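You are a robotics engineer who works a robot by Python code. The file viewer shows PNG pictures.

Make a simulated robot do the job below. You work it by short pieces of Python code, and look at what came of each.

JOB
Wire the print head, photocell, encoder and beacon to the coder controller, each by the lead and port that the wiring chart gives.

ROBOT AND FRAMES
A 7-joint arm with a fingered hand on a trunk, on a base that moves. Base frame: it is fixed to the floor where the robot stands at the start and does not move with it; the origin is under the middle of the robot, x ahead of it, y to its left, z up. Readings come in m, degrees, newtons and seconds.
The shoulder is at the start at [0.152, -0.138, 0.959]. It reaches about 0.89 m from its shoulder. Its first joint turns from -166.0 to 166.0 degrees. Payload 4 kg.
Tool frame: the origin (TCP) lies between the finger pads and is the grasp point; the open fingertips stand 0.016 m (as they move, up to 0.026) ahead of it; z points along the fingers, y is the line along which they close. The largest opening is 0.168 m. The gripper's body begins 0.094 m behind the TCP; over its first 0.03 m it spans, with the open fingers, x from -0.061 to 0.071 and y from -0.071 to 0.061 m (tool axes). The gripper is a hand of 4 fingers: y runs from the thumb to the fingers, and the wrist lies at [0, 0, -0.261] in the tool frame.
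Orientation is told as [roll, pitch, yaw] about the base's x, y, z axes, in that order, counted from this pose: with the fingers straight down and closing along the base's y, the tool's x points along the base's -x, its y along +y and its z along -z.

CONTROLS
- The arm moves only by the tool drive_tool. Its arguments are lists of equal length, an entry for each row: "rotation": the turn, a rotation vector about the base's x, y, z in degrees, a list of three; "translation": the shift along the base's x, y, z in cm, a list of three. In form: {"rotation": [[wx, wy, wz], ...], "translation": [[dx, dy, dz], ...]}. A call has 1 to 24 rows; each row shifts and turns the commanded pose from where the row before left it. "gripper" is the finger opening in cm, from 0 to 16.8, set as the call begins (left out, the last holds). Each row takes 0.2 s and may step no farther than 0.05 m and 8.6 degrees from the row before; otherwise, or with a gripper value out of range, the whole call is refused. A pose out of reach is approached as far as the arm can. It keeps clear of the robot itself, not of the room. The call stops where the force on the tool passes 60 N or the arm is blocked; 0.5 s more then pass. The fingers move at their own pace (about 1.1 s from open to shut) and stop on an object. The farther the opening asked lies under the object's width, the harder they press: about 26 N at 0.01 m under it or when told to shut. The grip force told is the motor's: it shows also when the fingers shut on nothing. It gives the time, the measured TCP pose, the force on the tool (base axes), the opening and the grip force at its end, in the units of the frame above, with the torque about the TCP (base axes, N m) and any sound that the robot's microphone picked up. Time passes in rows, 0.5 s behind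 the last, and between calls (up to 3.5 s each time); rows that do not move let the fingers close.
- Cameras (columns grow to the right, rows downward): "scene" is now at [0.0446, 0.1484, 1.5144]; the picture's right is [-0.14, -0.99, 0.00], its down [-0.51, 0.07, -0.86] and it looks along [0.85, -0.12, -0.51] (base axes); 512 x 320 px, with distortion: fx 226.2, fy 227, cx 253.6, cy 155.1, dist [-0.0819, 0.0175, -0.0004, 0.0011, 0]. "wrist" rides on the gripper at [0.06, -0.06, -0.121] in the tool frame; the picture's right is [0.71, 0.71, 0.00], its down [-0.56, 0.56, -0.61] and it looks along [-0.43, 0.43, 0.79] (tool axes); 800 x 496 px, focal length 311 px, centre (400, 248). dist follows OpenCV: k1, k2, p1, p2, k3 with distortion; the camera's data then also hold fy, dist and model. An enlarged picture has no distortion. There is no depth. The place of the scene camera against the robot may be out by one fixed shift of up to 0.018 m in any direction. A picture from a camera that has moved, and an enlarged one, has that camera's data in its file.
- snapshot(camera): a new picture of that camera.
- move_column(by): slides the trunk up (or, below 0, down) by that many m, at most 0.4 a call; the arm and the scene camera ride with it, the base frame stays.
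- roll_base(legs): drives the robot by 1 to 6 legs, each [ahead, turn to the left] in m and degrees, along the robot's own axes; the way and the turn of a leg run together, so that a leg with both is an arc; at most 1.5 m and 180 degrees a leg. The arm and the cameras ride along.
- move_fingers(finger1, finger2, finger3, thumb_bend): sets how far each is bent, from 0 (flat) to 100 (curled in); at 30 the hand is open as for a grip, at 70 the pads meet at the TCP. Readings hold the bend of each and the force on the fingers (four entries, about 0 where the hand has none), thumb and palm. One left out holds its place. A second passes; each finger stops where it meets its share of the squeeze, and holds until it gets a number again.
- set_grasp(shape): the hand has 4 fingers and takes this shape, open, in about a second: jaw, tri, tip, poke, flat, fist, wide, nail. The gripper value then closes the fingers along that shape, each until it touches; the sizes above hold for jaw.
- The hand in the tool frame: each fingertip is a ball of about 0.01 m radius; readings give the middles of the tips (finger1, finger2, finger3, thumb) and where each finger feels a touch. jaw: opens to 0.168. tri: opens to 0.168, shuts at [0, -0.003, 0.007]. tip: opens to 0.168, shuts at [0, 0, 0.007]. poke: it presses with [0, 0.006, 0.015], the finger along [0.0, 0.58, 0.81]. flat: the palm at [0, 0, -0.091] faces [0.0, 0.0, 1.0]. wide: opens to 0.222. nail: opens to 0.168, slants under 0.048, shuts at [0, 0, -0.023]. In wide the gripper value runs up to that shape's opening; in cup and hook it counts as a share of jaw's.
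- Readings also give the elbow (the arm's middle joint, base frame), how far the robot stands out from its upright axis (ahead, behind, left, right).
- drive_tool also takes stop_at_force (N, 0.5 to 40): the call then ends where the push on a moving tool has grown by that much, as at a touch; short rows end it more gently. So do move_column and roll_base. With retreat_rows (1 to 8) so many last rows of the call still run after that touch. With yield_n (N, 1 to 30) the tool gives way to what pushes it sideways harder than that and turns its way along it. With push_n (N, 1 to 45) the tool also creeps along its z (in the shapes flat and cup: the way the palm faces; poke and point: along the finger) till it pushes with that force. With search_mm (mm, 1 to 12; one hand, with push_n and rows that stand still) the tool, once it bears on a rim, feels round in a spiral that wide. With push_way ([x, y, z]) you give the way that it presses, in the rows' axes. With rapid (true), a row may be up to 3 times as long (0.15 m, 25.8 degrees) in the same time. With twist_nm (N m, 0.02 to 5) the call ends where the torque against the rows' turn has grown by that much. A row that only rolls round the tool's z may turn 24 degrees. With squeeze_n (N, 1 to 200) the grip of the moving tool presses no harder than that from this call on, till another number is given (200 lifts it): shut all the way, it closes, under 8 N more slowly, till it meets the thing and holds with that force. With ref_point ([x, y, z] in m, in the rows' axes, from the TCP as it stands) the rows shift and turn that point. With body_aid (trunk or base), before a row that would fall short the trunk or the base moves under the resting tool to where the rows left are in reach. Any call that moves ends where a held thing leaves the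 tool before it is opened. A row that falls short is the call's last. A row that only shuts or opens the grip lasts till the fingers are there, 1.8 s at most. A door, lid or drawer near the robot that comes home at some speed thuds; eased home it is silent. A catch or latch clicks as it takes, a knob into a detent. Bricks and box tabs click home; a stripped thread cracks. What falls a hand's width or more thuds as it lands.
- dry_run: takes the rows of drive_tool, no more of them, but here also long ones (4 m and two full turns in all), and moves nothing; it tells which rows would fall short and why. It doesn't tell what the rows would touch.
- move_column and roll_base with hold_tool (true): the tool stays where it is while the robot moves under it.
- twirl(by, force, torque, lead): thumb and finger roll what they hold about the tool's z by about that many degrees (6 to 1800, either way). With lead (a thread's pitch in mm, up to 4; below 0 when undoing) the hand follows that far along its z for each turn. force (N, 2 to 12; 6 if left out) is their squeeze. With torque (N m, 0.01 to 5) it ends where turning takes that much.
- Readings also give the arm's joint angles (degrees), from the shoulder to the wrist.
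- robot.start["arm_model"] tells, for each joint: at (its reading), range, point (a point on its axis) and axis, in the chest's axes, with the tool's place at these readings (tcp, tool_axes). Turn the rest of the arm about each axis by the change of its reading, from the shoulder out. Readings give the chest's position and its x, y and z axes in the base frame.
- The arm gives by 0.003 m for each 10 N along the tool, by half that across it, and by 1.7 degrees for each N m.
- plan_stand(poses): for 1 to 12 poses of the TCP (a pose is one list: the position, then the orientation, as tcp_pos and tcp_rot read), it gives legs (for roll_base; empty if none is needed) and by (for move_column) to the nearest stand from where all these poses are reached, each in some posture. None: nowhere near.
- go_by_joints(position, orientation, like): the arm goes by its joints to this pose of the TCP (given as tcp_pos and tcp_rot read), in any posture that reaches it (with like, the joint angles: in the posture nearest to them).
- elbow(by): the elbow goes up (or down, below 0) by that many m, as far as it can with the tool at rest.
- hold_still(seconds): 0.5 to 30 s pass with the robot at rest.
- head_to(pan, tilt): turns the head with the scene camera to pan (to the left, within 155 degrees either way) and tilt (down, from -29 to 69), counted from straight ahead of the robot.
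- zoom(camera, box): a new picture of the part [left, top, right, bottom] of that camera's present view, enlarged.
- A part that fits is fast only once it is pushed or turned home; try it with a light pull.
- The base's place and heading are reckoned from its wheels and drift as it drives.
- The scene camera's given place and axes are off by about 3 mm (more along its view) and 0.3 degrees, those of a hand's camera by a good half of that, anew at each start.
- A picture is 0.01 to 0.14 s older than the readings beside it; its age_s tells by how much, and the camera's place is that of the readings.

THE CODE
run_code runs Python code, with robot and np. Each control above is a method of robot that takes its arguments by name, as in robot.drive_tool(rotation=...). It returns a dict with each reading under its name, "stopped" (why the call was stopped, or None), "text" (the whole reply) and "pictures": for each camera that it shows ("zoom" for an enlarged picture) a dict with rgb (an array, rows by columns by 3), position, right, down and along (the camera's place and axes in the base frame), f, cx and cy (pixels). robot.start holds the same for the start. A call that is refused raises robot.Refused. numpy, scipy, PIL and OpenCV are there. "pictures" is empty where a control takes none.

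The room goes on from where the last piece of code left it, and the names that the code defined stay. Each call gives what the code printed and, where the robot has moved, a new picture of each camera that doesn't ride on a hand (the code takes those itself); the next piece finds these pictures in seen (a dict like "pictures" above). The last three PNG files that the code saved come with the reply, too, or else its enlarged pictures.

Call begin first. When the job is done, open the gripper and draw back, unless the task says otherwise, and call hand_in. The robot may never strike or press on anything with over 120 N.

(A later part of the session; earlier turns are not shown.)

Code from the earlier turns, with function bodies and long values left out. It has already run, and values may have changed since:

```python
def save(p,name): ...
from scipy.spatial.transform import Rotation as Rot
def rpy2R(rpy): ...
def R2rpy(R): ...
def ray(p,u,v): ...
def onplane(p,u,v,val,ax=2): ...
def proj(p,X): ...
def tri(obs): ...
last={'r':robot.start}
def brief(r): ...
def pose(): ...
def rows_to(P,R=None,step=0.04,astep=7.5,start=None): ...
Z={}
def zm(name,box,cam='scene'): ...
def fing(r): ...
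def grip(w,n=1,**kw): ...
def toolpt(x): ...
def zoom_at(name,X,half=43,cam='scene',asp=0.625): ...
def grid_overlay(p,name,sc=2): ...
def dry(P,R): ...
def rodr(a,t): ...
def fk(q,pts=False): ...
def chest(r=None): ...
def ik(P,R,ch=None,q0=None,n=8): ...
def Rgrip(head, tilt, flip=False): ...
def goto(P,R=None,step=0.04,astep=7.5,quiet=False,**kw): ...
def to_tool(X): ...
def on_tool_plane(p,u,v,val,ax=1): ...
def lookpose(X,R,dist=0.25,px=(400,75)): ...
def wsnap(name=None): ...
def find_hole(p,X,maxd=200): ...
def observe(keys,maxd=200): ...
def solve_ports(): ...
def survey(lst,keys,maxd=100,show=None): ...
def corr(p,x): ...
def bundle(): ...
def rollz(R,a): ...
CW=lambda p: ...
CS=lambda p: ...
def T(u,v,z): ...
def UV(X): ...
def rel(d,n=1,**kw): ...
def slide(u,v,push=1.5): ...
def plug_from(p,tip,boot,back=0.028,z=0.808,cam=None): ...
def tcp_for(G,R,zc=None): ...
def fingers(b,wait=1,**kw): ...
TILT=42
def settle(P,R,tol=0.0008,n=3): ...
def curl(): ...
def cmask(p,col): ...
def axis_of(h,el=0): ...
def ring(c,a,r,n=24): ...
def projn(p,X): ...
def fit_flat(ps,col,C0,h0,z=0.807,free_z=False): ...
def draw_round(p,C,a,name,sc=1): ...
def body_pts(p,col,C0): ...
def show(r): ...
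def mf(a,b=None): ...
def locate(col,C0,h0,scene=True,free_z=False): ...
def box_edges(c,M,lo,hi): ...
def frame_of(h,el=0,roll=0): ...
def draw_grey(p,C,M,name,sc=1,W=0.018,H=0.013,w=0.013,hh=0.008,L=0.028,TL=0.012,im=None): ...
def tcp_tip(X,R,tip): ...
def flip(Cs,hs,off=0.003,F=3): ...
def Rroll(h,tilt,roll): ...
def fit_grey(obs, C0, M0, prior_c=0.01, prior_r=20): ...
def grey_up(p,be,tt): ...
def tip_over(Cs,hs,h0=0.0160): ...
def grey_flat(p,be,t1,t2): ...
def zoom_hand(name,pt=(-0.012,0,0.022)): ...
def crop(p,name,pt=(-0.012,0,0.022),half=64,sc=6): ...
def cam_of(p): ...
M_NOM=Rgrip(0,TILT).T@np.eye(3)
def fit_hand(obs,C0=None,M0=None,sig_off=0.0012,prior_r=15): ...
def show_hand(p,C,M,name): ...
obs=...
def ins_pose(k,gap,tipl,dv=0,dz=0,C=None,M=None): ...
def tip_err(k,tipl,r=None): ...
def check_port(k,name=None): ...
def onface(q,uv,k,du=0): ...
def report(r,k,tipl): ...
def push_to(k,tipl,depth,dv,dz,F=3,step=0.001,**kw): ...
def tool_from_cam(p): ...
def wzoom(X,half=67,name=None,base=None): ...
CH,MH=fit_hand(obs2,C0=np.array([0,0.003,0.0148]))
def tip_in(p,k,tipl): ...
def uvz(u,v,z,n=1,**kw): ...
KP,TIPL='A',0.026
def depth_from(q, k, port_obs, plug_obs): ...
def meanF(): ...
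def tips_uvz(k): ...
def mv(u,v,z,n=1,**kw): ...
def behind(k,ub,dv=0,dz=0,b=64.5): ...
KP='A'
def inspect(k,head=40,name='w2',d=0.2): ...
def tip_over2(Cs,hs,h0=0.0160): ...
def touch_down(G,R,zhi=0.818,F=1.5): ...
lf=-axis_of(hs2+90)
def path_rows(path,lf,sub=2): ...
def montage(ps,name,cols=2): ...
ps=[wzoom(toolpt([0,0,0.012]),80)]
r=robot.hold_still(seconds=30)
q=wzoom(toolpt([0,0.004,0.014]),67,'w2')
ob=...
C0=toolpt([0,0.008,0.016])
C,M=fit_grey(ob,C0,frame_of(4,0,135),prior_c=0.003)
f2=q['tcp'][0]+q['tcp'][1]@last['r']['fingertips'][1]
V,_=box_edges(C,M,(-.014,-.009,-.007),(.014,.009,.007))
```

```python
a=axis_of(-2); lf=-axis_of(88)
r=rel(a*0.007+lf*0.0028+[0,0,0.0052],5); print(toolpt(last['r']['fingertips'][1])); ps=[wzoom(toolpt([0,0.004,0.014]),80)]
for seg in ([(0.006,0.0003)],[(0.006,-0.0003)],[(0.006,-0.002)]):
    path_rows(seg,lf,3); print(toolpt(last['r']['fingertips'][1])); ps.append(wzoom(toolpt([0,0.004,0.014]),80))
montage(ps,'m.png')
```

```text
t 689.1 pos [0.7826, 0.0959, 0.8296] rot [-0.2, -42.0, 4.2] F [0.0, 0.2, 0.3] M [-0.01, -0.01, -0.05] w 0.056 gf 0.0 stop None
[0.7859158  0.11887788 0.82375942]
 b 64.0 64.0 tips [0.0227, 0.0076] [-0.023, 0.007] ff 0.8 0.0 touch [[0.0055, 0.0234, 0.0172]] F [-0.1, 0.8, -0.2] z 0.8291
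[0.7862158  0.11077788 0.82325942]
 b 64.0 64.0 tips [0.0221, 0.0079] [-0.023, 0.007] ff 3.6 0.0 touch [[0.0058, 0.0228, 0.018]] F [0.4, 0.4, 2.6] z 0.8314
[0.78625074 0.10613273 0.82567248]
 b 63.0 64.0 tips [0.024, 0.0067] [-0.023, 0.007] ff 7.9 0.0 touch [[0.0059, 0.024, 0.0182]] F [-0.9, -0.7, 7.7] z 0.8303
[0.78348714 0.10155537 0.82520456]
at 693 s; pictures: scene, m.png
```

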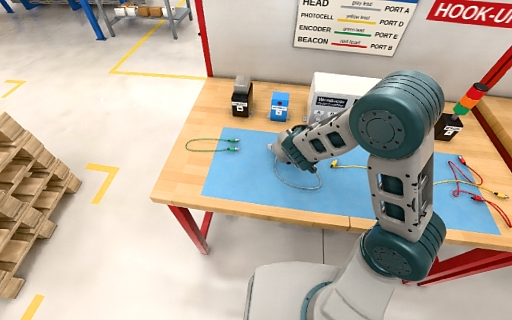

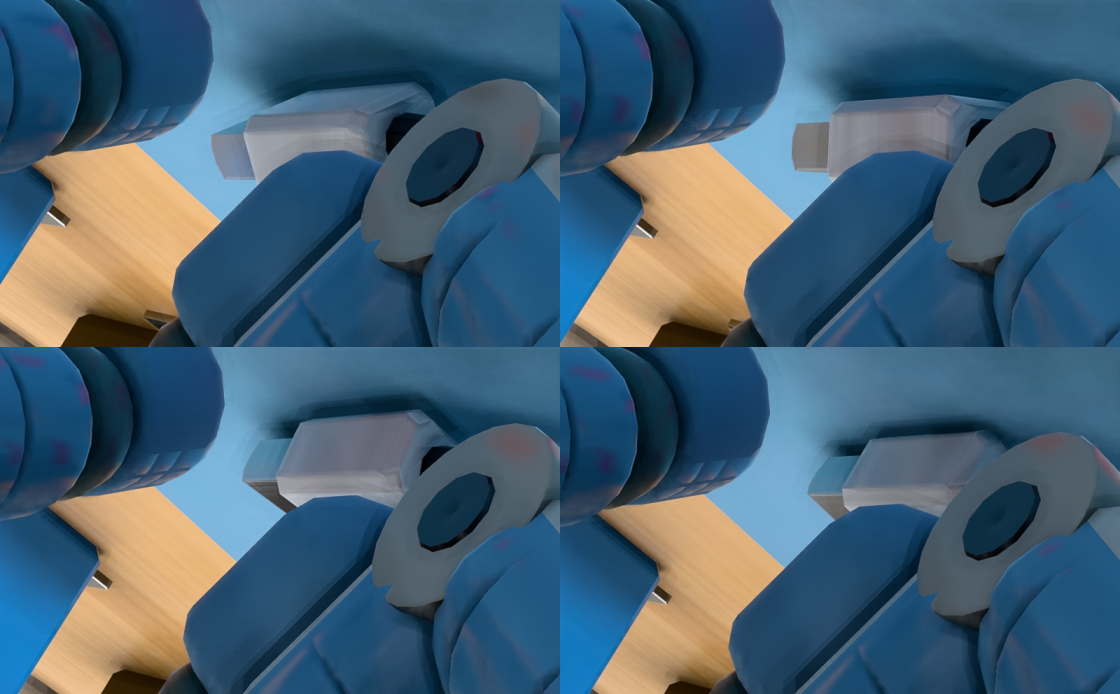

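```python
r=rel([0,0,0.0015],1); show(r)
r=robot.hold_still(seconds=30); last['r']=r; show(r)
q=wzoom(toolpt([0,0.01,0.018]),67,'w2'); print(q['tcp'][0]+q['tcp'][1]@last['r']['fingertips'][1])
```

```text
t 693.2 pos [0.7811, 0.0773, 0.8302] rot [0.2, -42.3, 3.9] F [-1.9, -0.5, 6.2] M [0.12, -0.02, 0.03] w 0.056 gf 2.7 stop None
 b 63.0 64.0 tips [0.024, 0.0067] [-0.023, 0.007] ff 5.8 0.1 touch [[0.0063, 0.0255, 0.0187]] F [-1.9, -0.5, 6.2] z 0.8302
 b 53.0 64.0 tips [0.0437, 0.0124] [-0.023, 0.007] ff 0.1 0.0 touch [] F [-0.5, 0.3, -0.3] z 0.8294
[0.78666719 0.1227705  0.8180436 ]
at 723 s; pictures: scene, w2.png
```

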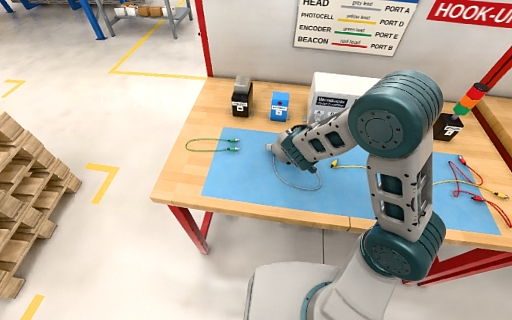

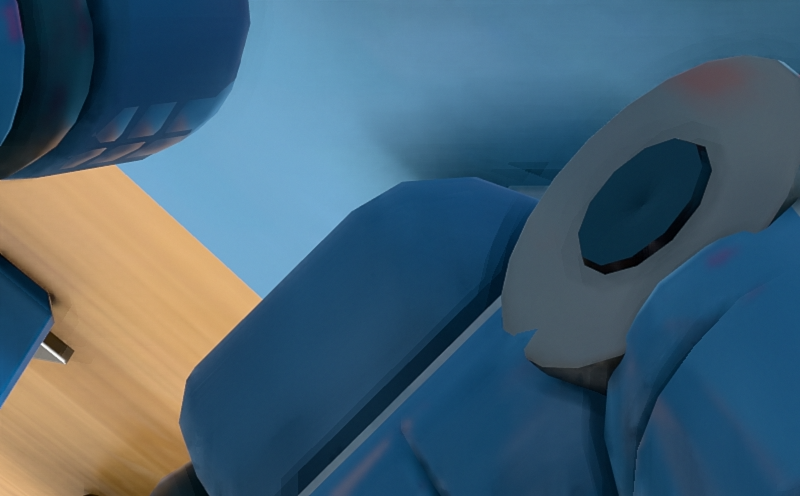

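```python
r=rel([0,0,0.035]+axis_of(88)*0.025,4); mf(60); mf(63); mf(64)
w=wsnap('w1'); q=wzoom(np.array([0.788,0.11,0.808]),80,'w2',w)
```

```text
t 724.6 pos [0.7843, 0.1007, 0.864] rot [-0.3, -41.9, 4.3] F [0.0, -0.5, 1.1] M [-0.03, 0.01, -0.02] w 0.056 gf 0.0 stop None
 b 58.0 60.0 tips [0.0341, 0.0093] [-0.0301, 0.0073] ff 0.0 0.0 touch [] F [-0.9, -0.1, 0.3] z 0.8635
 b 63.0 63.0 tips [0.0237, 0.0074] [-0.0255, 0.0069] ff 0.0 0.0 touch [] F [-0.5, -0.7, -0.3] z 0.8635
 b 64.0 64.0 tips [0.0218, 0.0065] [-0.0216, 0.0069] ff 0.0 0.1 touch [] F [0.5, -0.3, -0.8] z 0.8635
at 728 s; pictures: scene, w1.png, w2.png
```

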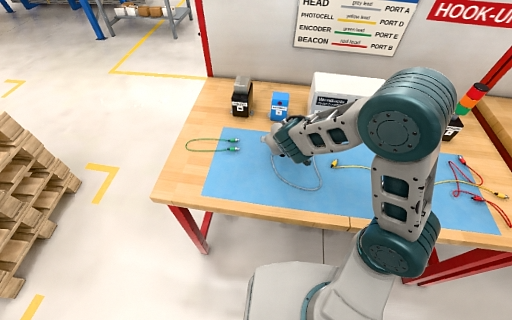

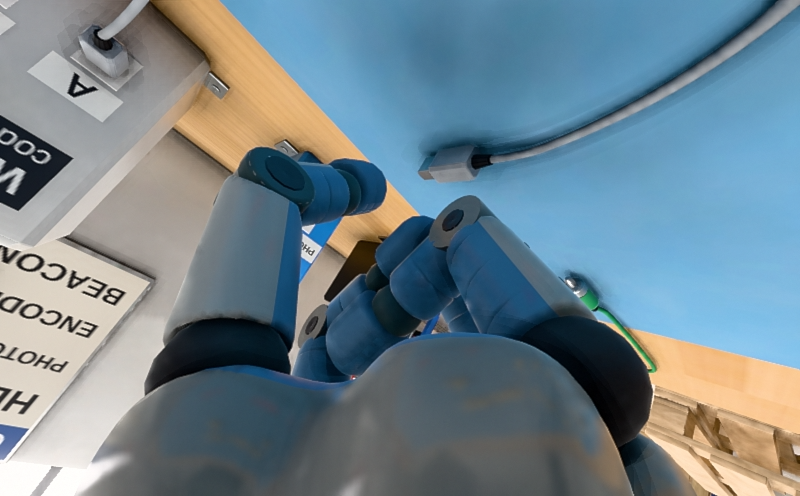

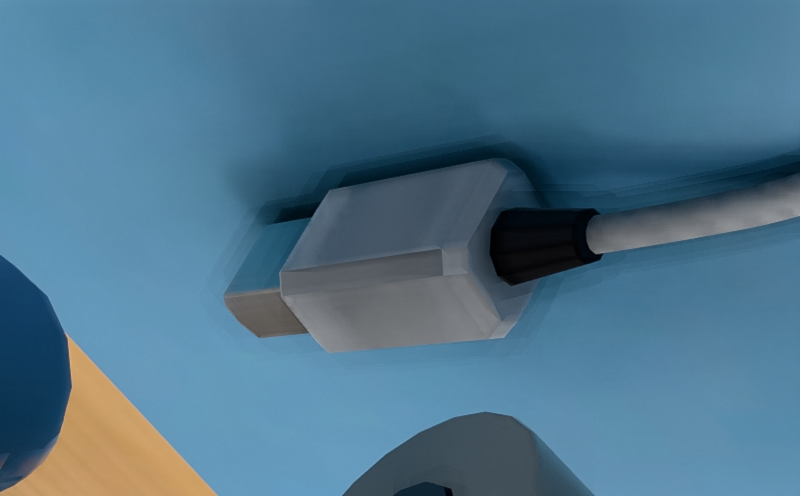

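```python
Cs2,hs2=grey_up(Z['w2'],(598,234),(241,316))
R=Rgrip(hs2,TILT); a=axis_of(hs2); lf=-axis_of(hs2+90); tip=np.array([0,0.022,0.007])
G=Cs2-a*0.003
r=touch_down(G,R); r=rel([0,0,0.0048],2)
q=wzoom(toolpt([0,0.004,0.014]),80); ps=[q]; f2=q['tcp'][0]+q['tcp'][1]@last['r']['fingertips'][1]; print('finger lat,z',(f2-Cs2)@lf,f2[2],'along',(f2-Cs2)@a)
l0=(f2-Cs2)@lf
path_rows([(-0.0145-l0,0),(0.0047,0.0038),(0.005,0.003),(0.005,0.0018)],lf,2); ps.append(wzoom(toolpt([0,0.004,0.014]),80))
path_rows([(0.006,0.0008)],lf,3); ps.append(wzoom(toolpt([0,0.004,0.014]),80))
path_rows([(0.006,0.0)],lf,3); q=wzoom(toolpt([0,0.004,0.014]),80,'w2'); ps.append(q); f2=q['tcp'][0]+q['tcp'][1]@last['r']['fingertips'][1]; print('finger lat,z',(f2-Cs2)@lf,f2[2])
montage(ps,'m.png')
```

```text
grey [0.7882 0.1148 0.8085] -5.7 0.0488
t 732.0 pos [0.7807, 0.1166, 0.8181] rot [-0.1, -41.8, -5.9] F [-0.4, -0.6, 1.0] M [-0.01, 0.0, -0.03] w 0.0558 gf 1.1 stop stopped in row 10: the force on the tool changed by as much as was asked; the commanded pose now lies on the row's line, as far along as the tool got
[0.1, 0.7, 0.1, 0.0, 0.2, 0.1] [None, [0.0055, 0.0231, 0.0177], None, [0.0057, -0.0231, 0.019]]
tips z 0.8134 0.8125 err along,lat -0.0004 0.0011
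t 732.8 pos [0.7814, 0.1172, 0.8188] rot [-0.2, -41.9, -5.9] F [0.4, -0.3, 0.3] M [0.02, -0.01, 0.0] w 0.0558 gf 0.1 stop stopped in row 2: the held thing left the tool; the commanded pose is now the measured one
finger lat,z -0.022017117389230307 0.8127967343727568 along -0.0026361255430287327
 b 64.0 64.0 tips [0.0218, 0.0065] [-0.0216, 0.0069] ff 0.0 0.0 touch [] F [0.2, -0.3, -0.4] z 0.8283
 b 64.0 64.0 tips [0.0218, 0.0065] [-0.0216, 0.0069] ff 0.0 0.1 touch [] F [0.4, 0.6, 0.0] z 0.8286
 b 64.0 64.0 tips [0.0218, 0.0065] [-0.0216, 0.0069] ff 0.1 0.0 touch [] F [-0.3, -0.2, -0.1] z 0.8289
finger lat,z 0.011677589907610244 0.8237065577999161
at 737 s; pictures: scene, w2.png, m.png
```

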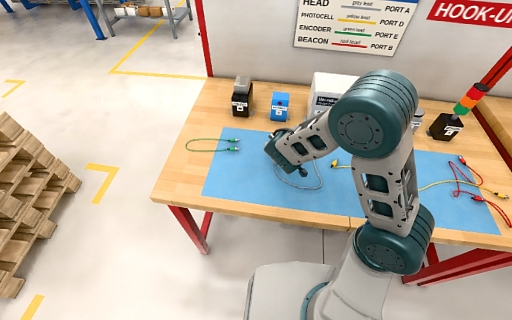

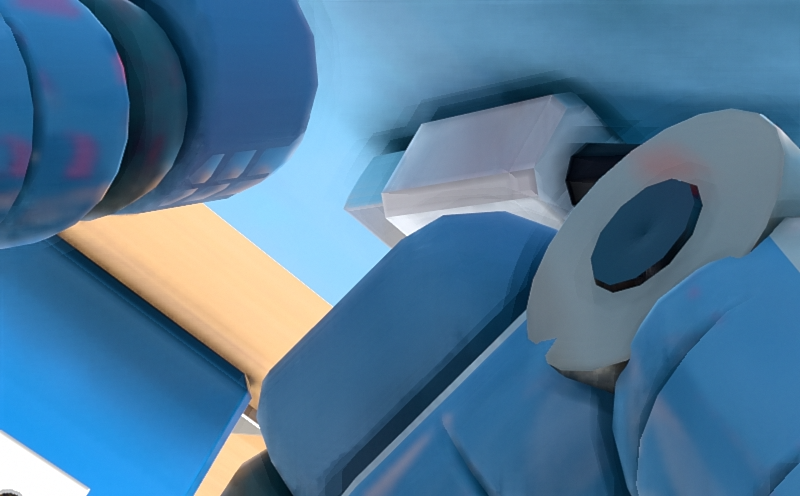

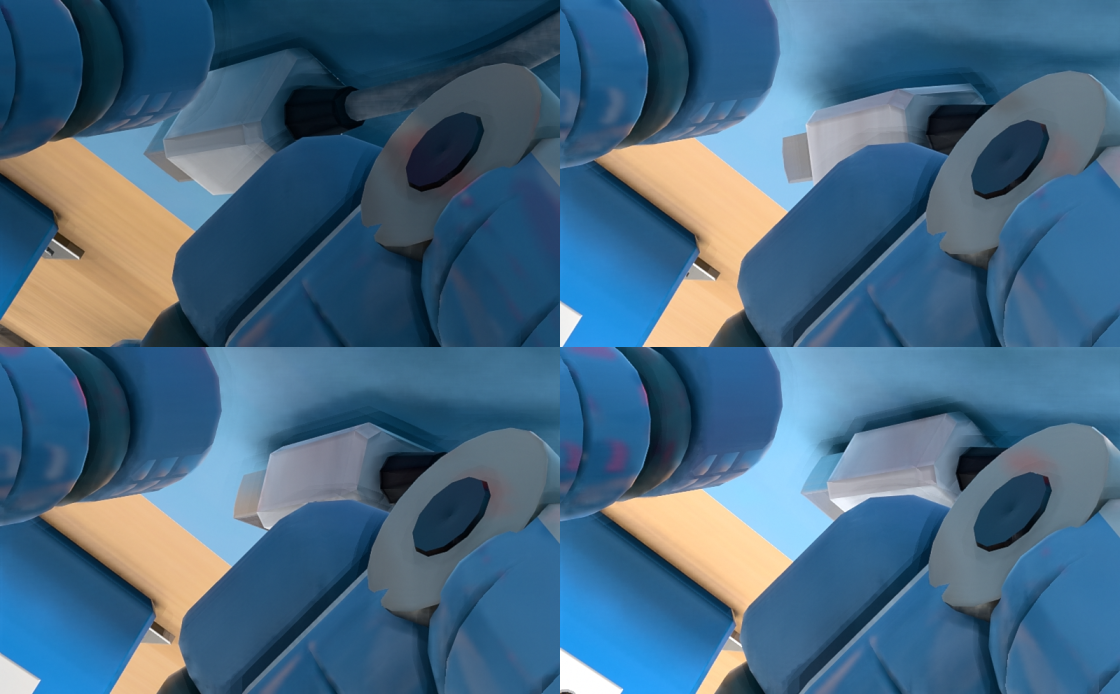

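```python
ob=[(q,(562,103),(-0.0128,-0.0078,-0.0058)),(q,(527,183),(-0.0128,-0.0078,0.0058)),(q,(388,205),(0.0128,-0.0078,0.0058)),(q,(425,128),(0.0128,-0.0078,-0.0058)),(q,(346,208),(0.0255,-0.006,0.004))]
C0=Cs2+lf*0.02; C0[2]=0.808
C,M=fit_grey(ob,C0,frame_of(hs2),prior_c=0.004); o=CW(q)['position']; print(C); C=o+(C-o)*(0.8075-o[2])/(C[2]-o[2])
print(C,Rot.from_matrix(frame_of(hs2).T@M).as_rotvec(degrees=True),'lat',(C-Cs2)@lf,'along',(C-Cs2)@a,'finger rel',(f2-C)@lf,(f2-C)@a)
```

```text
res [ 1.3 -1.6 -1.   1.3 -0.7  0.4  0.6 -0.7 -0.2  0.6]
[0.7924164  0.09781788 0.80410274]
[0.78566944 0.09499827 0.8075    ] [-3.40868646 -0.64088922 -2.17132188] lat 0.01996105910984829 along -0.0005744939506421818 finger rel -0.008283469202238046 -0.0029221708601340304
at 737 s; pictures: none, as the robot has not moved
```

```python
tr=[list(map(float,(-lf*0.0107+[0,0,-0.001]-a*0.001)*100)),[0,0,-0.92]]
r=robot.drive_tool(rotation=[[0,0,0]]*2,translation=tr,squeeze_n=16); last['r']=r
r2=mf(68.7,68.7); show(r); r=robot.hold_still(seconds=0.7); last['r']=r; show(r)
q=wzoom(toolpt([0,0,0.012]),67,'w3')
```

```text
b 67.0 66.0 tips [0.015, 0.0074] [-0.0152, 0.0064] ff 2.6 0.8 touch [[0.0038, 0.0122, 0.0145], [-0.0007, -0.0075, 0.0072]] F [1.0, 0.3, 1.5] z 0.8183
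 b 64.0 64.0 tips [0.0218, 0.0065] [-0.0216, 0.0069] ff 0.2 0.0 touch [] F [0.0, -0.1, 1.2] z 0.8174
 b 66.0 69.0 tips [0.0174, 0.0064] [-0.0112, 0.0067] ff 4.0 3.1 touch [[0.0018, 0.0115, 0.0085], [-0.0011, -0.0043, 0.0067]] F [-0.2, 0.1, 1.2] z 0.8172
at 740 s; pictures: scene, w3.png
```

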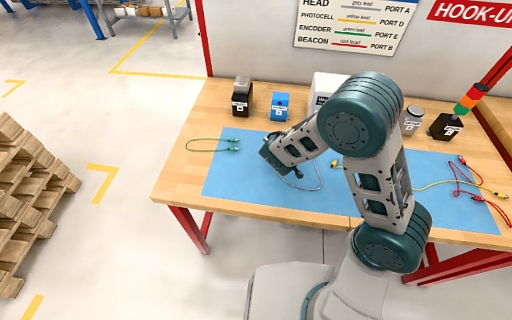

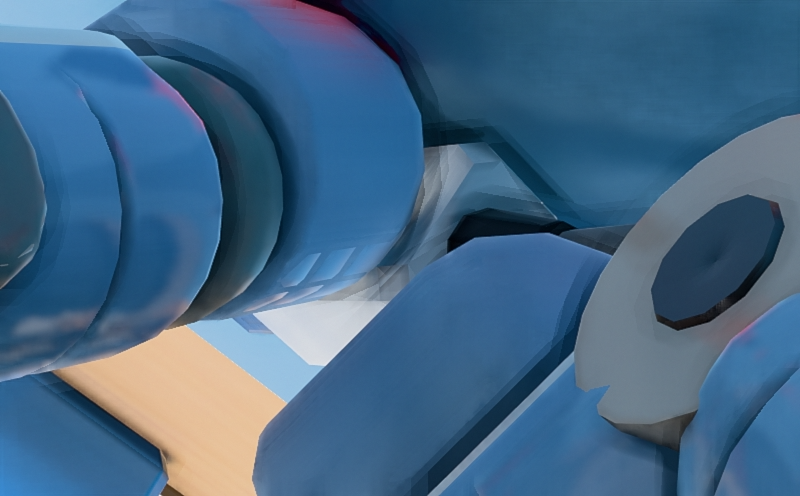

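```python
r=rel([0,0,0.03],6); show(r)
hs2=60; R=Rgrip(hs2,TILT); X=T(-0.29,0.56,0.8); print(dry(tcp_for(X,R,0.86),R))
if r['finger forces'][1]>1:
    r=goto(tcp_for(T(-0.30,0.35,0.8),Rgrip(40,TILT),0.87),Rgrip(40,TILT),step=0.015,astep=4); show(r)
    r=goto(tcp_for(X,R,0.87),R,step=0.012,astep=4); show(r)
zoom_at('z1',T(-0.2,0.35,0.8),80)
```

```text
t 741.7 pos [0.778, 0.0939, 0.8496] rot [-0.1, -41.7, -5.9] F [0.3, -0.4, -0.1] M [-0.02, -0.03, -0.01] w 0.052 gf 1.6 stop None
 b 65.0 68.0 tips [0.0189, 0.0088] [-0.0123, 0.0044] ff 1.4 1.4 touch [[0.0002, 0.0112, 0.007], [-0.0004, -0.004, 0.007]] F [0.3, -0.4, -0.1] z 0.8496
every row is in reach
t 744.7 pos [0.6442, 0.2132, 0.8736] rot [0.2, -42.4, 40.0] F [-0.3, 0.8, -0.3] M [-0.02, -0.02, -0.01] w 0.052 gf 1.4 stop None
 b 65.0 68.0 tips [0.0189, 0.0088] [-0.0123, 0.0044] ff 1.4 1.5 touch [[0.0001, 0.011, 0.0076], [0.0001, -0.0035, 0.007]] F [-0.3, 0.8, -0.3] z 0.8736
t 748.8 pos [0.6828, 0.4217, 0.8764] rot [-0.1, -41.7, 60.0] F [-0.4, -0.4, -0.2] M [0.01, -0.03, 0.03] w 0.052 gf 1.0 stop None
 b 65.0 68.0 tips [0.0189, 0.0088] [-0.0123, 0.0044] ff 1.3 1.6 touch [[0.0, 0.0101, 0.0077], [-0.0002, -0.0037, 0.006]] F [-0.4, -0.4, -0.2] z 0.8764
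at 749 s; pictures: scene, z1.png
```

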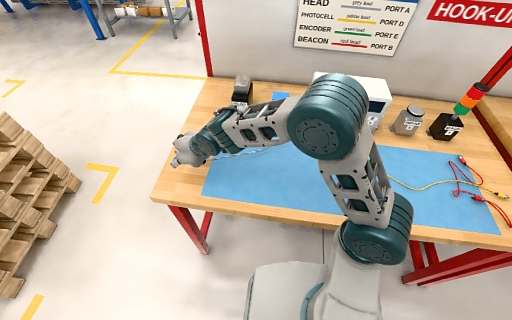

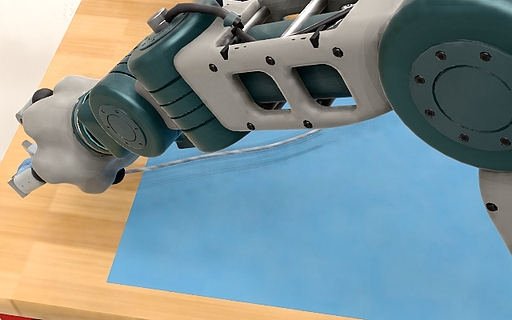

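```python
r=goto(tcp_for(T(-0.29,0.555,0.8),R,0.825),R,step=0.015); r=rel([0,0,-0.014],10,stop_at_force=1.5); show(r)
r=rel([0,0,0.0008],1); mf(64); 
C0=toolpt([0,0,0.011]); C0[2]=0.8085
r=goto(pose()[0]+[0,0,0.04]); 
if r['stopped']: r=goto(tcp_for(C0,R,0.855),R)
last['r']=robot.hold_still(seconds=1)
w=wsnap('w1'); q=wzoom(C0,80,'w2',w)
```

```text
t 750.7 pos [0.6796, 0.4161, 0.8301] rot [-0.1, -41.7, 59.7] F [0.3, 0.1, 0.6] M [0.01, 0.02, 0.01] w 0.052 gf 2.0 stop None
t 753.6 pos [0.6786, 0.4198, 0.8184] rot [-0.2, -41.7, 59.9] F [-0.5, 0.3, 1.6] M [0.01, 0.01, 0.02] w 0.0564 gf 1.4 stop stopped in row 10: the force on the tool changed by as much as was asked; the commanded pose now lies on the row's line, as far along as the tool got
 b 67.0 69.0 tips [0.0164, 0.0069] [-0.0162, 0.0085] ff 0.1 2.0 touch [[0.005, -0.0168, 0.0195]] F [-0.5, 0.3, 1.6] z 0.8184
t 754.3 pos [0.6791, 0.4193, 0.818] rot [-0.1, -41.7, 59.8] F [-0.6, -0.3, -0.6] M [0.02, -0.02, -0.01] w 0.0518 gf 4.0 stop None
 b 64.0 64.0 tips [0.0222, 0.0068] [-0.0218, 0.0068] ff 0.0 0.1 touch [] F [-0.4, 1.3, -0.7] z 0.8182
t 756.5 pos [0.6787, 0.4188, 0.8594] rot [-0.1, -41.7, 59.8] F [1.0, -0.3, 0.7] M [0.01, -0.01, 0.04] w 0.0556 gf 0.1 stop None
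at 757 s; pictures: scene, w1.png, w2.png
```

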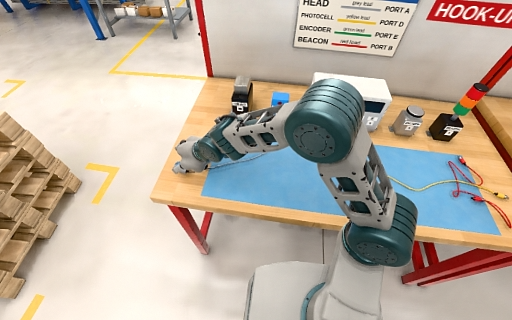

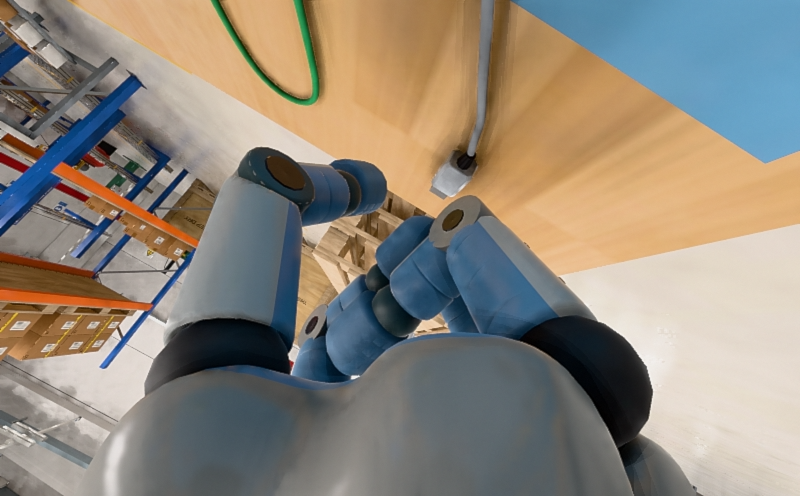

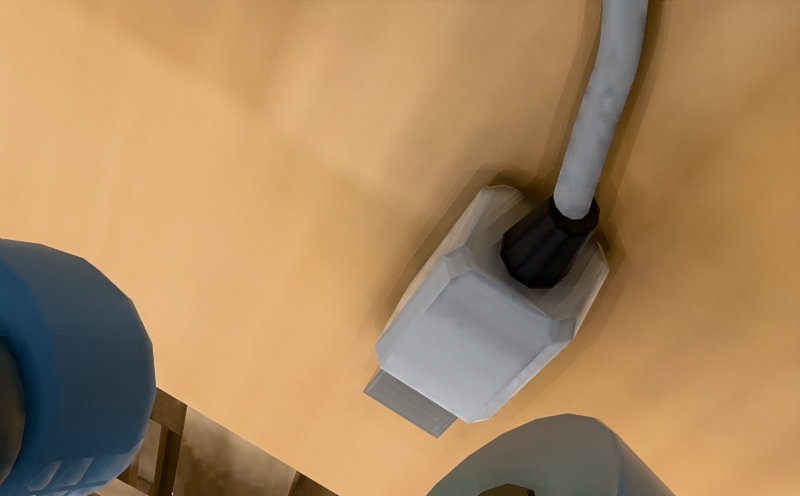

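```python
Cs2,hs2=grey_flat(Z['w2'],(574,208),(364,392),(438,437)); print(UV(Cs2))
R=Rgrip(hs2,TILT); print(dry(tcp_for(Cs2,R,0.82),R))
r=goto(tcp_for(Cs2,R,0.86),R,step=0.02); last['r']=robot.hold_still(seconds=0.5); q=wzoom(Cs2,80,'w2')
draw_grey(q,Cs2,frame_of(hs2),'o1.png',W=0.018,H=0.014,w=0.012,hh=0.008)
```

```text
grey [0.6693 0.4343 0.8065] 82.3 len 0.0487 tongue w 0.0115
[-0.30316399  0.56698499  0.8065    ]
every row is in reach
t 758.7 pos [0.6701, 0.43, 0.8648] rot [0.3, -41.9, 82.5] F [0.3, -0.3, 1.0] M [0.02, 0.01, 0.01] w 0.0556 gf 0.0 stop None
at 759 s; pictures: scene, w2.png, o1.png
```

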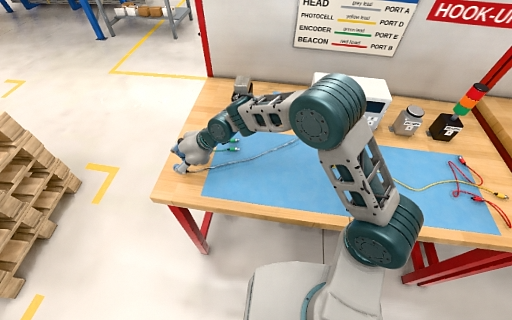

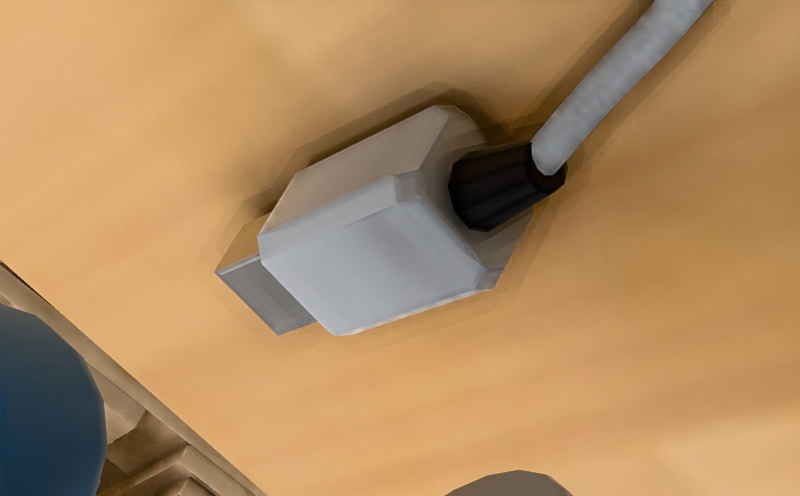

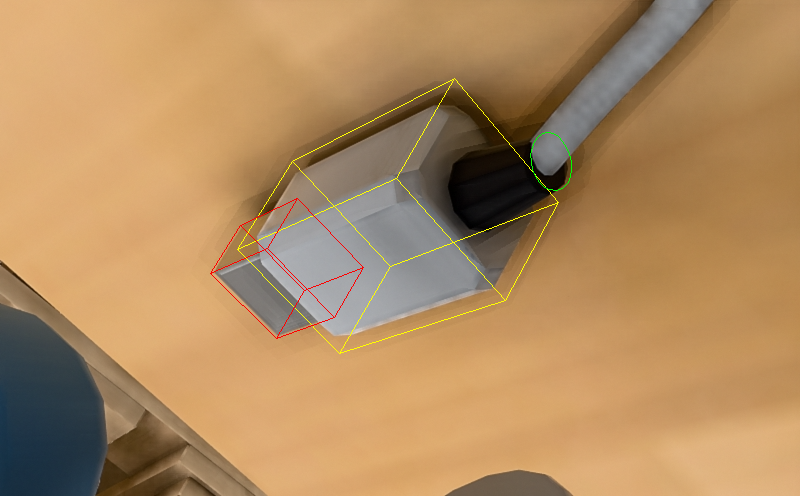

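```python
G=Cs2-axis_of(hs2)*0.005
r=touch_down(G,R); rel([0,0,0.001],1,squeeze_n=16)
mf(65.7); r=mf(69,68.6); r=robot.hold_still(seconds=1); last['r']=r; show(r)
r=rel([0,0,0.012],8); show(r)
q=wzoom(toolpt([0,0,0.012]),67,'w3')
```

```text
t 763.4 pos [0.6672, 0.4246, 0.8175] rot [0.2, -42.0, 82.4] F [-0.6, 0.2, 0.7] M [0.03, -0.01, 0.01] w 0.0557 gf 0.1 stop stopped in row 10: the force on the tool changed by as much as was asked; the commanded pose now lies on the row's line, as far along as the tool got
[0.1, 0.1, 0.0, 0.0, 0.6, 0.0] [None, None, None, [0.006, -0.0232, 0.0185]]
tips z 0.8129 0.8124 err along,lat -0.0008 0.0013
t 763.9 pos [0.6675, 0.4251, 0.8181] rot [0.2, -42.0, 82.5] F [0.3, -0.2, -0.1] M [-0.03, 0.02, -0.03] w 0.0565 gf 0.0 stop None
 b 65.0 65.0 tips [0.02, 0.0069] [-0.0196, 0.0072] ff 0.1 0.1 touch [] F [-0.5, -0.2, -0.6] z 0.8183
 b 64.0 68.0 tips [0.0194, 0.0099] [-0.0134, 0.0064] ff 6.1 4.1 touch [[0.0022, 0.0147, 0.0121], [0.0003, -0.0053, 0.007]] F [0.0, -1.2, 2.9] z 0.8198
 b 65.0 67.0 tips [0.0188, 0.01] [-0.0134, 0.0064] ff 6.4 4.1 touch [[0.0013, 0.0142, 0.013], [-0.0003, -0.0063, 0.0071]] F [-0.7, 0.0, 2.2] z 0.8197
t 768.8 pos [0.6663, 0.4248, 0.831] rot [0.3, -41.9, 82.5] F [0.6, -0.1, -0.4] M [0.01, 0.05, 0.02] w 0.0523 gf 3.6 stop None
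 b 64.0 67.0 tips [0.0196, 0.0094] [-0.0134, 0.0064] ff 3.9 3.8 touch [[-0.0006, 0.0108, 0.0075], [-0.0004, -0.0063, 0.0076]] F [0.6, -0.1, -0.4] z 0.831
at 769 s; pictures: scene, w3.png
```

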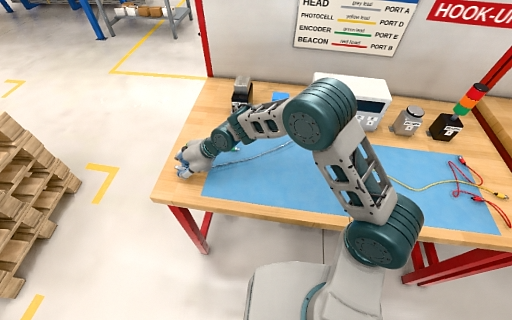

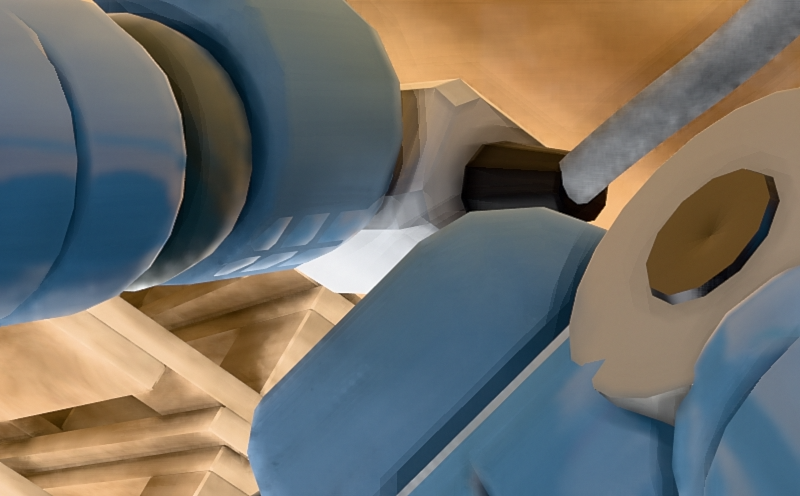

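```python
print(pose())
print(list(Z.keys()))
```

```text
save (p, name)
rpy2R (rpy)
R2rpy (R)
ray (p, u, v)
onplane (p, u, v, val, ax=2)
proj (p, X)
tri (obs)
brief (r)
pose ()
rows_to (P, R=None, step=0.04, astep=7.5, start=None)
goto (P, R=None, step=0.04, astep=7.5, quiet=False, **kw)
zm (name, box, cam='scene')
fing (r)
grip (w, n=1, **kw)
toolpt (x)
zoom_at (name, X, half=43, cam='scene', asp=0.625)
grid_overlay (p, name, sc=2)
dry (P, R)
rodr (a, t)
fk (q, pts=False)
chest (r=None)
ik (P, R, ch=None, q0=None, n=8)
Rgrip (head, tilt, flip=False)
to_tool (X)
on_tool_plane (p, u, v, val, ax=1)
lookpose (X, R, dist=0.25, px=(400, 75))
wsnap (name=None)
wzoom (X, half=67, name=None, base=None)
find_hole (p, X, maxd=200)
observe (keys, maxd=200)
solve_ports ()
survey (lst, keys, maxd=100, show=None)
corr (p, x)
bundle ()
rollz (R, a)
CW (p)
CS (p)
T (u, v, z)
UV (X)
rel (d, n=1, **kw)
slide (u, v, push=1.5)
plug_from (p, tip, boot, back=0.028, z=0.808, cam=None)
tcp_for (G, R, zc=None)
fingers (b, wait=1, **kw)
settle (P, R, tol=0.0008, n=3)
touch_down (G, R, zhi=0.818, F=1.5)
curl ()
cmask (p, col)
axis_of (h, el=0)
ring (c, a, r, n=24)
projn (p, X)
cam_of (p)
body_pts (p, col, C0)
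fit_flat (ps, col, C0, h0, z=0.807, free_z=False)
draw_round (p, C, a, name, sc=1)
show (r)
mf (a, b=None)
locate (col, C0, h0, scene=True, free_z=False)
box_edges (c, M, lo, hi)
frame_of (h, el=0, roll=0)
draw_grey (p, C, M, name, sc=1, W=0.018, H=0.013, w=0.013, hh=0.008, L=0.028, TL=0.012, im=None)
tcp_tip (X, R, tip)
flip (Cs, hs, off=0.003, F=3)
Rroll (h, tilt, roll)
fit_grey (obs, C0, M0, prior_c=0.01, prior_r=20)
grey_up (p, be, tt)
tip_over (Cs, hs, h0=0.016)
grey_flat (p, be, t1, t2)
zoom_hand (name, pt=(-0.012, 0, 0.022))
crop (p, name, pt=(-0.012, 0, 0.022), half=64, sc=6)
fit_hand (obs, C0=None, M0=None, sig_off=0.0012, prior_r=15)
show_hand (p, C, M, name)
ins_pose (k, gap, tipl, dv=0, dz=0, C=None, M=None)
tip_err (k, tipl, r=None)
check_port (k, name=None)
onface (q, uv, k, du=0)
report (r, k, tipl)
push_to (k, tipl, depth, dv, dz, F=3, step=0.001, **kw)
tool_from_cam (p)
_wz (X, half=67, name=None, base=None)
tip_in (p, k, tipl)
uvz (u, v, z, n=1, **kw)
depth_from (q, k, port_obs, plug_obs)
meanF ()
tips_uvz (k)
mv (u, v, z, n=1, **kw)
behind (k, ub, dv=0, dz=0, b=64.5)
tip_over2 (Cs, hs, h0=0.016)
path_rows (path, lf, sub=2)
montage (ps, name, cols=2)
(array([0.6663, 0.4248, 0.831 ]), array([[-0.09715215, -0.99188769,  0.08197728],
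       [-0.73794386,  0.12705757,  0.66279351],
       [-0.66783256,  0.00389719, -0.74430134]]))
['a', 'b', 'c', 'h_tip', 'h_tri', 'h_nail', 'h1', 'h2', 'w1', 'z1', 'z2', 'l1', 'l2', 'l3', 'z3', 'w2', 'w3', 'f0', 'f1', 's2', 'c1', 'c2']
at 769 s; pictures: none, as the robot has not moved
```

```python
import dis
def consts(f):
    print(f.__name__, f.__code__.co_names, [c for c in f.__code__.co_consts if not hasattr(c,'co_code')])
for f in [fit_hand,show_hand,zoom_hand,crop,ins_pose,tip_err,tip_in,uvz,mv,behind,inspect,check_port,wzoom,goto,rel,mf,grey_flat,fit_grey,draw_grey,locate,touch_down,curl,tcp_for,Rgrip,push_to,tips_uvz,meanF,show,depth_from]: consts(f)
print(CH,MH,M_NOM,TIPL,KP)
p=zoom_hand('z1'); q=crop(p,'c1')
print(q.keys())
```

```text
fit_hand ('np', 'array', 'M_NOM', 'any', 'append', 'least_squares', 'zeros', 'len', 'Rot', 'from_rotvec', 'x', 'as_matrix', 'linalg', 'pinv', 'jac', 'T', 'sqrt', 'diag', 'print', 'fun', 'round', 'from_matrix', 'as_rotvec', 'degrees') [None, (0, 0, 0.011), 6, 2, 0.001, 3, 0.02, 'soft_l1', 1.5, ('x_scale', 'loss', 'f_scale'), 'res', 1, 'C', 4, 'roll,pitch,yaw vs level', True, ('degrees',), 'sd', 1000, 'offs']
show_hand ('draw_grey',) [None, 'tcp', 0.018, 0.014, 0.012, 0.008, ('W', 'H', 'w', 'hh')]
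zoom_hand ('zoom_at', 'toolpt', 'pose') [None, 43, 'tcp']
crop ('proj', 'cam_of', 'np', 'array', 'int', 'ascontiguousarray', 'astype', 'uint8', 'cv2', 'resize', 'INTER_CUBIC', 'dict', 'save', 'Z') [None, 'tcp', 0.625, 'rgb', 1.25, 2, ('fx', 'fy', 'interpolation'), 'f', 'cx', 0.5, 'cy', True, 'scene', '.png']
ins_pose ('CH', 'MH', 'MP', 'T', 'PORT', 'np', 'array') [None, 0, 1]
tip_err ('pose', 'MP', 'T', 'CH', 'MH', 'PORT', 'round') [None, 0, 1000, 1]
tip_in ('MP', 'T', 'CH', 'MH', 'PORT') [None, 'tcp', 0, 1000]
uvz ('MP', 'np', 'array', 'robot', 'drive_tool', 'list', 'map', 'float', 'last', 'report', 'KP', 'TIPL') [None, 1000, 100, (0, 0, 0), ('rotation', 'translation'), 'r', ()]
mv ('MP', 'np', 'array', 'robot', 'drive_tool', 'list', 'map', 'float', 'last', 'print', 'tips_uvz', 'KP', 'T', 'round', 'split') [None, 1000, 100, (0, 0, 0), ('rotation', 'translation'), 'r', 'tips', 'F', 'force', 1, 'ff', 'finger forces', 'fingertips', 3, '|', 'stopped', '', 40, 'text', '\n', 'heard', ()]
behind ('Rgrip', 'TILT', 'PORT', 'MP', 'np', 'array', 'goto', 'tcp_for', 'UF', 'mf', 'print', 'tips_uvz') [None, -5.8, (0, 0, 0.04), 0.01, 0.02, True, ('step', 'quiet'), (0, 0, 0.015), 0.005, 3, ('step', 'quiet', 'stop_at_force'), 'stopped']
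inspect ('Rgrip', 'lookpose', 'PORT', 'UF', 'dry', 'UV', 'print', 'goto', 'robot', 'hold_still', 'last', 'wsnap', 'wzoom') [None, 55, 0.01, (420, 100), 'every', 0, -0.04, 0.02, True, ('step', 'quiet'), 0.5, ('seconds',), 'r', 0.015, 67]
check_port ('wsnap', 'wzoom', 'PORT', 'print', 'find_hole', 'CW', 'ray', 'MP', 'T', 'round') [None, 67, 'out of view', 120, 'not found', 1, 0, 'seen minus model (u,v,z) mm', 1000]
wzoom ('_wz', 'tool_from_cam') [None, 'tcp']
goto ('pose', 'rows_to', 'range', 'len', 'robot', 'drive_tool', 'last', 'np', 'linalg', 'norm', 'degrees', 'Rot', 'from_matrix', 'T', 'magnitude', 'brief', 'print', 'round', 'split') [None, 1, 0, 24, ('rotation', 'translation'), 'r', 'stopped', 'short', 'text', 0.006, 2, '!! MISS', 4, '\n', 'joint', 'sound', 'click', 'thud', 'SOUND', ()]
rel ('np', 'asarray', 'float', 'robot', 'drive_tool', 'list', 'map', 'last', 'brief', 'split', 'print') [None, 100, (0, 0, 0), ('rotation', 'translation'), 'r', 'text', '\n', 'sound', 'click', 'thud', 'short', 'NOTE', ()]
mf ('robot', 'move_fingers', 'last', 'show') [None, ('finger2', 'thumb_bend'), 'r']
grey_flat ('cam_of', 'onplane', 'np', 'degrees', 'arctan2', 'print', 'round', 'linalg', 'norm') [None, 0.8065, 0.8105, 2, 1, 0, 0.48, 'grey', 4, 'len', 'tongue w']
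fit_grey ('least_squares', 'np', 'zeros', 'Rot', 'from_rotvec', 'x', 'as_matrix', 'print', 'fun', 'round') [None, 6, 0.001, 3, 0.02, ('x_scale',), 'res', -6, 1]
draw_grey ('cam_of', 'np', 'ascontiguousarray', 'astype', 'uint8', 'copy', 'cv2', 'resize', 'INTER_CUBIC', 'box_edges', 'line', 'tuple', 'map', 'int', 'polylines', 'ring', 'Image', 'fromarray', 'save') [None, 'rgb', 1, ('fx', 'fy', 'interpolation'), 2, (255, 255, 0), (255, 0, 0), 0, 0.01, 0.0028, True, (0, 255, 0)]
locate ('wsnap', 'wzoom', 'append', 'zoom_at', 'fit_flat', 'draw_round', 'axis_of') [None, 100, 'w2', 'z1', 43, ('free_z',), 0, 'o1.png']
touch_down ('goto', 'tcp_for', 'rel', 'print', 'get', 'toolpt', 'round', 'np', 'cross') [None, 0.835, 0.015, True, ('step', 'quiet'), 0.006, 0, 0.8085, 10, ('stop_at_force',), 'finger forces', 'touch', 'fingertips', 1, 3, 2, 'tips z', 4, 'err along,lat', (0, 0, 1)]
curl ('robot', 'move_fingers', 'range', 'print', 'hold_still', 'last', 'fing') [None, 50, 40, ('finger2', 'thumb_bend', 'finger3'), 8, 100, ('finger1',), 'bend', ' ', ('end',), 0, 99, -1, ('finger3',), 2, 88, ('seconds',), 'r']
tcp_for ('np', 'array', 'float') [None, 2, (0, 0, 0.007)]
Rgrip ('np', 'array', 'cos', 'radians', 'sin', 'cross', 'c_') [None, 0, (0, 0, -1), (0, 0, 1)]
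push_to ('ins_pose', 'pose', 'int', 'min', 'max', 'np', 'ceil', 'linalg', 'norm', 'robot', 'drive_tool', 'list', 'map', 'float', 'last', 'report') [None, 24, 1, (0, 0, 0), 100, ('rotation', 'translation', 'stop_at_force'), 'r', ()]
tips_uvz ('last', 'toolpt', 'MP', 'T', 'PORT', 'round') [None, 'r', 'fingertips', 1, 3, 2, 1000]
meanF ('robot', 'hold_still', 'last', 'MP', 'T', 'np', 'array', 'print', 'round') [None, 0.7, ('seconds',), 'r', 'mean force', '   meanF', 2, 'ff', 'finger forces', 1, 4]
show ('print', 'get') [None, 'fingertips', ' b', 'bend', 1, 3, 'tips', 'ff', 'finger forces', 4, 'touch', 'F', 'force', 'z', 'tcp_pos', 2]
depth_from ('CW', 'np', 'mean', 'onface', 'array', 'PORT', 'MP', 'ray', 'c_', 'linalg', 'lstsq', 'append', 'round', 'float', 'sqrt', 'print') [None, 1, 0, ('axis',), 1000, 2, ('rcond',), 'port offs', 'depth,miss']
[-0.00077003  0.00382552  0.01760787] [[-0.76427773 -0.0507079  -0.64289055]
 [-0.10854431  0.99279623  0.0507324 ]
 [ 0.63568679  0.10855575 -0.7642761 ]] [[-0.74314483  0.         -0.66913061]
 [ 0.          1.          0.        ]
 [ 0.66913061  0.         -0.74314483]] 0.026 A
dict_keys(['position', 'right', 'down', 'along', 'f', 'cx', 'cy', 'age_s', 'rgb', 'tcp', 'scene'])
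at 769 s; pictures: z1.png, c1.png
```

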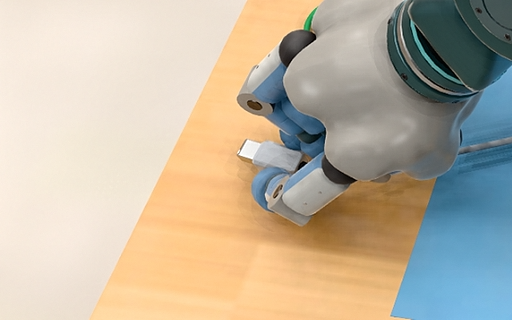

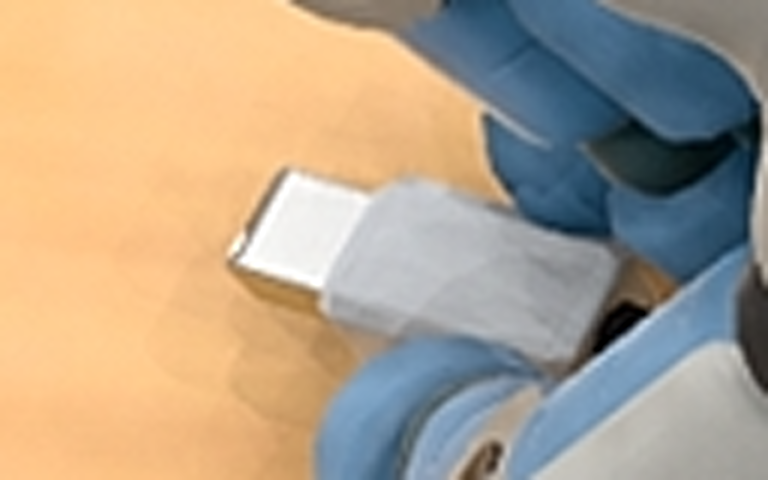

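```python
import dis
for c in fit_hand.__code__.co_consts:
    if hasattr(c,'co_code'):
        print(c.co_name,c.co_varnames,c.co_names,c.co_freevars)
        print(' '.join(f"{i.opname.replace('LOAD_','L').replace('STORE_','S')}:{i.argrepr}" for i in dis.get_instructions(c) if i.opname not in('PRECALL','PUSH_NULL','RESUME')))
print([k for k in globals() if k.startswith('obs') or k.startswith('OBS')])
try:
    print([(o[1:],) for o in obs])
except Exception as e: print(e)
show_hand(Z['c1'],CH,MH,'o1.png')
show_hand(Z['w3'],CH,MH,'o2.png')
```

```text
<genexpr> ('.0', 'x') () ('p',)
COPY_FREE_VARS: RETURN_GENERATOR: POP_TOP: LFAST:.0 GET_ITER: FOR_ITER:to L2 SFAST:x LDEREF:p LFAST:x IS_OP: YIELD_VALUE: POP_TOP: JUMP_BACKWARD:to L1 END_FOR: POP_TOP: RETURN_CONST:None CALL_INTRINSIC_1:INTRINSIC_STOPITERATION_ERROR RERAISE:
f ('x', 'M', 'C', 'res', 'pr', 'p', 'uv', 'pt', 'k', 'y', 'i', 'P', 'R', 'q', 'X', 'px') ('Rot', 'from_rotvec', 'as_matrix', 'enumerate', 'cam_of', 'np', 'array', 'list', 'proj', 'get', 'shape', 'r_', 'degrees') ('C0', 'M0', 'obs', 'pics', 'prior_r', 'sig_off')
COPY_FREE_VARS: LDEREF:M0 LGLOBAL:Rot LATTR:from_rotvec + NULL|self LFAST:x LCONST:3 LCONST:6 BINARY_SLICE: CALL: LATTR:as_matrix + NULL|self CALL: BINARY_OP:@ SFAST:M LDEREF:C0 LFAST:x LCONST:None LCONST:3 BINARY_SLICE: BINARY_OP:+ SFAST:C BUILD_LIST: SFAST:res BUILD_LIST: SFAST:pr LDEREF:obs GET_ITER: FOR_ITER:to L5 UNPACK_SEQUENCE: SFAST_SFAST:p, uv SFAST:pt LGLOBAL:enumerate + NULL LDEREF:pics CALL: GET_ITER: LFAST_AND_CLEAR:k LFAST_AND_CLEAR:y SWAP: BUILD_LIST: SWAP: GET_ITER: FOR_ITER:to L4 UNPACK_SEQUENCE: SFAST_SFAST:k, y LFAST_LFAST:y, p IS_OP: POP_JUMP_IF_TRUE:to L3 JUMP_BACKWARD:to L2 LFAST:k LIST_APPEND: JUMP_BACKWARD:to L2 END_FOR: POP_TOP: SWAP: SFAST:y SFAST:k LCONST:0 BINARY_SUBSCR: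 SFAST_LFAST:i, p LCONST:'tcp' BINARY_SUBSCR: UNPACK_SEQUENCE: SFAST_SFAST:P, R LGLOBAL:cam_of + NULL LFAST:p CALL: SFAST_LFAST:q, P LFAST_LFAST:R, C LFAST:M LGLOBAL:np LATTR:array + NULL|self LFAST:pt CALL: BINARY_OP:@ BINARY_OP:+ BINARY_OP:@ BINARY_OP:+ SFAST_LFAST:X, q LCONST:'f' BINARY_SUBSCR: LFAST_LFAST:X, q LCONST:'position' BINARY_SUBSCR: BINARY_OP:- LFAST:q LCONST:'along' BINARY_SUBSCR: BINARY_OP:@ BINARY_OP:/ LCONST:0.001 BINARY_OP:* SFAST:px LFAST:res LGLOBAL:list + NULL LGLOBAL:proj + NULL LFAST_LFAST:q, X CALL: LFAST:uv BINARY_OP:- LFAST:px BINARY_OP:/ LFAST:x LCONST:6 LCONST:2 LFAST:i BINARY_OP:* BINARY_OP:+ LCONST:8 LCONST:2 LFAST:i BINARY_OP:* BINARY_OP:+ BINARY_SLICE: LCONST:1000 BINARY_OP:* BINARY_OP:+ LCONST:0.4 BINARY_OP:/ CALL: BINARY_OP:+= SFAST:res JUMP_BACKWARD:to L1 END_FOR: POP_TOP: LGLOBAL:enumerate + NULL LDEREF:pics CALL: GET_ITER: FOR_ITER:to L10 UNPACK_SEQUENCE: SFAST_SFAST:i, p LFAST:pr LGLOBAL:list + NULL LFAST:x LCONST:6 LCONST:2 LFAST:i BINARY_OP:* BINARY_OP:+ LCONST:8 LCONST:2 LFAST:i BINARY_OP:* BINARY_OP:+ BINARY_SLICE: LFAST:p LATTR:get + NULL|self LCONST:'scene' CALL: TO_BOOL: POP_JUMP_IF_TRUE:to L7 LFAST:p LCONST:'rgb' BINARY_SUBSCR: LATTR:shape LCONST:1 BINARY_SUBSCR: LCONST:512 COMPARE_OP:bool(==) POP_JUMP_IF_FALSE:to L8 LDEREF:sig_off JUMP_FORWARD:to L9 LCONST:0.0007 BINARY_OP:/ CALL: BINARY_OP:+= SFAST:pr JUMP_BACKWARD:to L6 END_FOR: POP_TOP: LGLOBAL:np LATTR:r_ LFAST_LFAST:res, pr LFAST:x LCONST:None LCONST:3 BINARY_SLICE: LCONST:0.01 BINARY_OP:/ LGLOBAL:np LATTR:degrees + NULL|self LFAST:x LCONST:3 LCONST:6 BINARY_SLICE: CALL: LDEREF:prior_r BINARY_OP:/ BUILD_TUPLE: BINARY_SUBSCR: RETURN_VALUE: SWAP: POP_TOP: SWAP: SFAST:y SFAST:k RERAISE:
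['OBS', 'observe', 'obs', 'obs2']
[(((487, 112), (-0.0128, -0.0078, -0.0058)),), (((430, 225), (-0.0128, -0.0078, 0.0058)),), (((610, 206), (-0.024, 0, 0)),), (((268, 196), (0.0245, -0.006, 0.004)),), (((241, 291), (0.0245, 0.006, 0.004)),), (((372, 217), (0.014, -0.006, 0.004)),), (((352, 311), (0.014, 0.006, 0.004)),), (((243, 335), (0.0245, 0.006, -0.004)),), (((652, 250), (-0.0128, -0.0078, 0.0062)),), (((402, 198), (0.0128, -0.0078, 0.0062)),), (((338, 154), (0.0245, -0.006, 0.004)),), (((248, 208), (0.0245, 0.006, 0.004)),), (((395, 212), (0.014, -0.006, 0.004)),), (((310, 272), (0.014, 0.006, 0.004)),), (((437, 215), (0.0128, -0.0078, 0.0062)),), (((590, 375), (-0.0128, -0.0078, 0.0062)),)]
at 769 s; pictures: o1.png, o2.png
```

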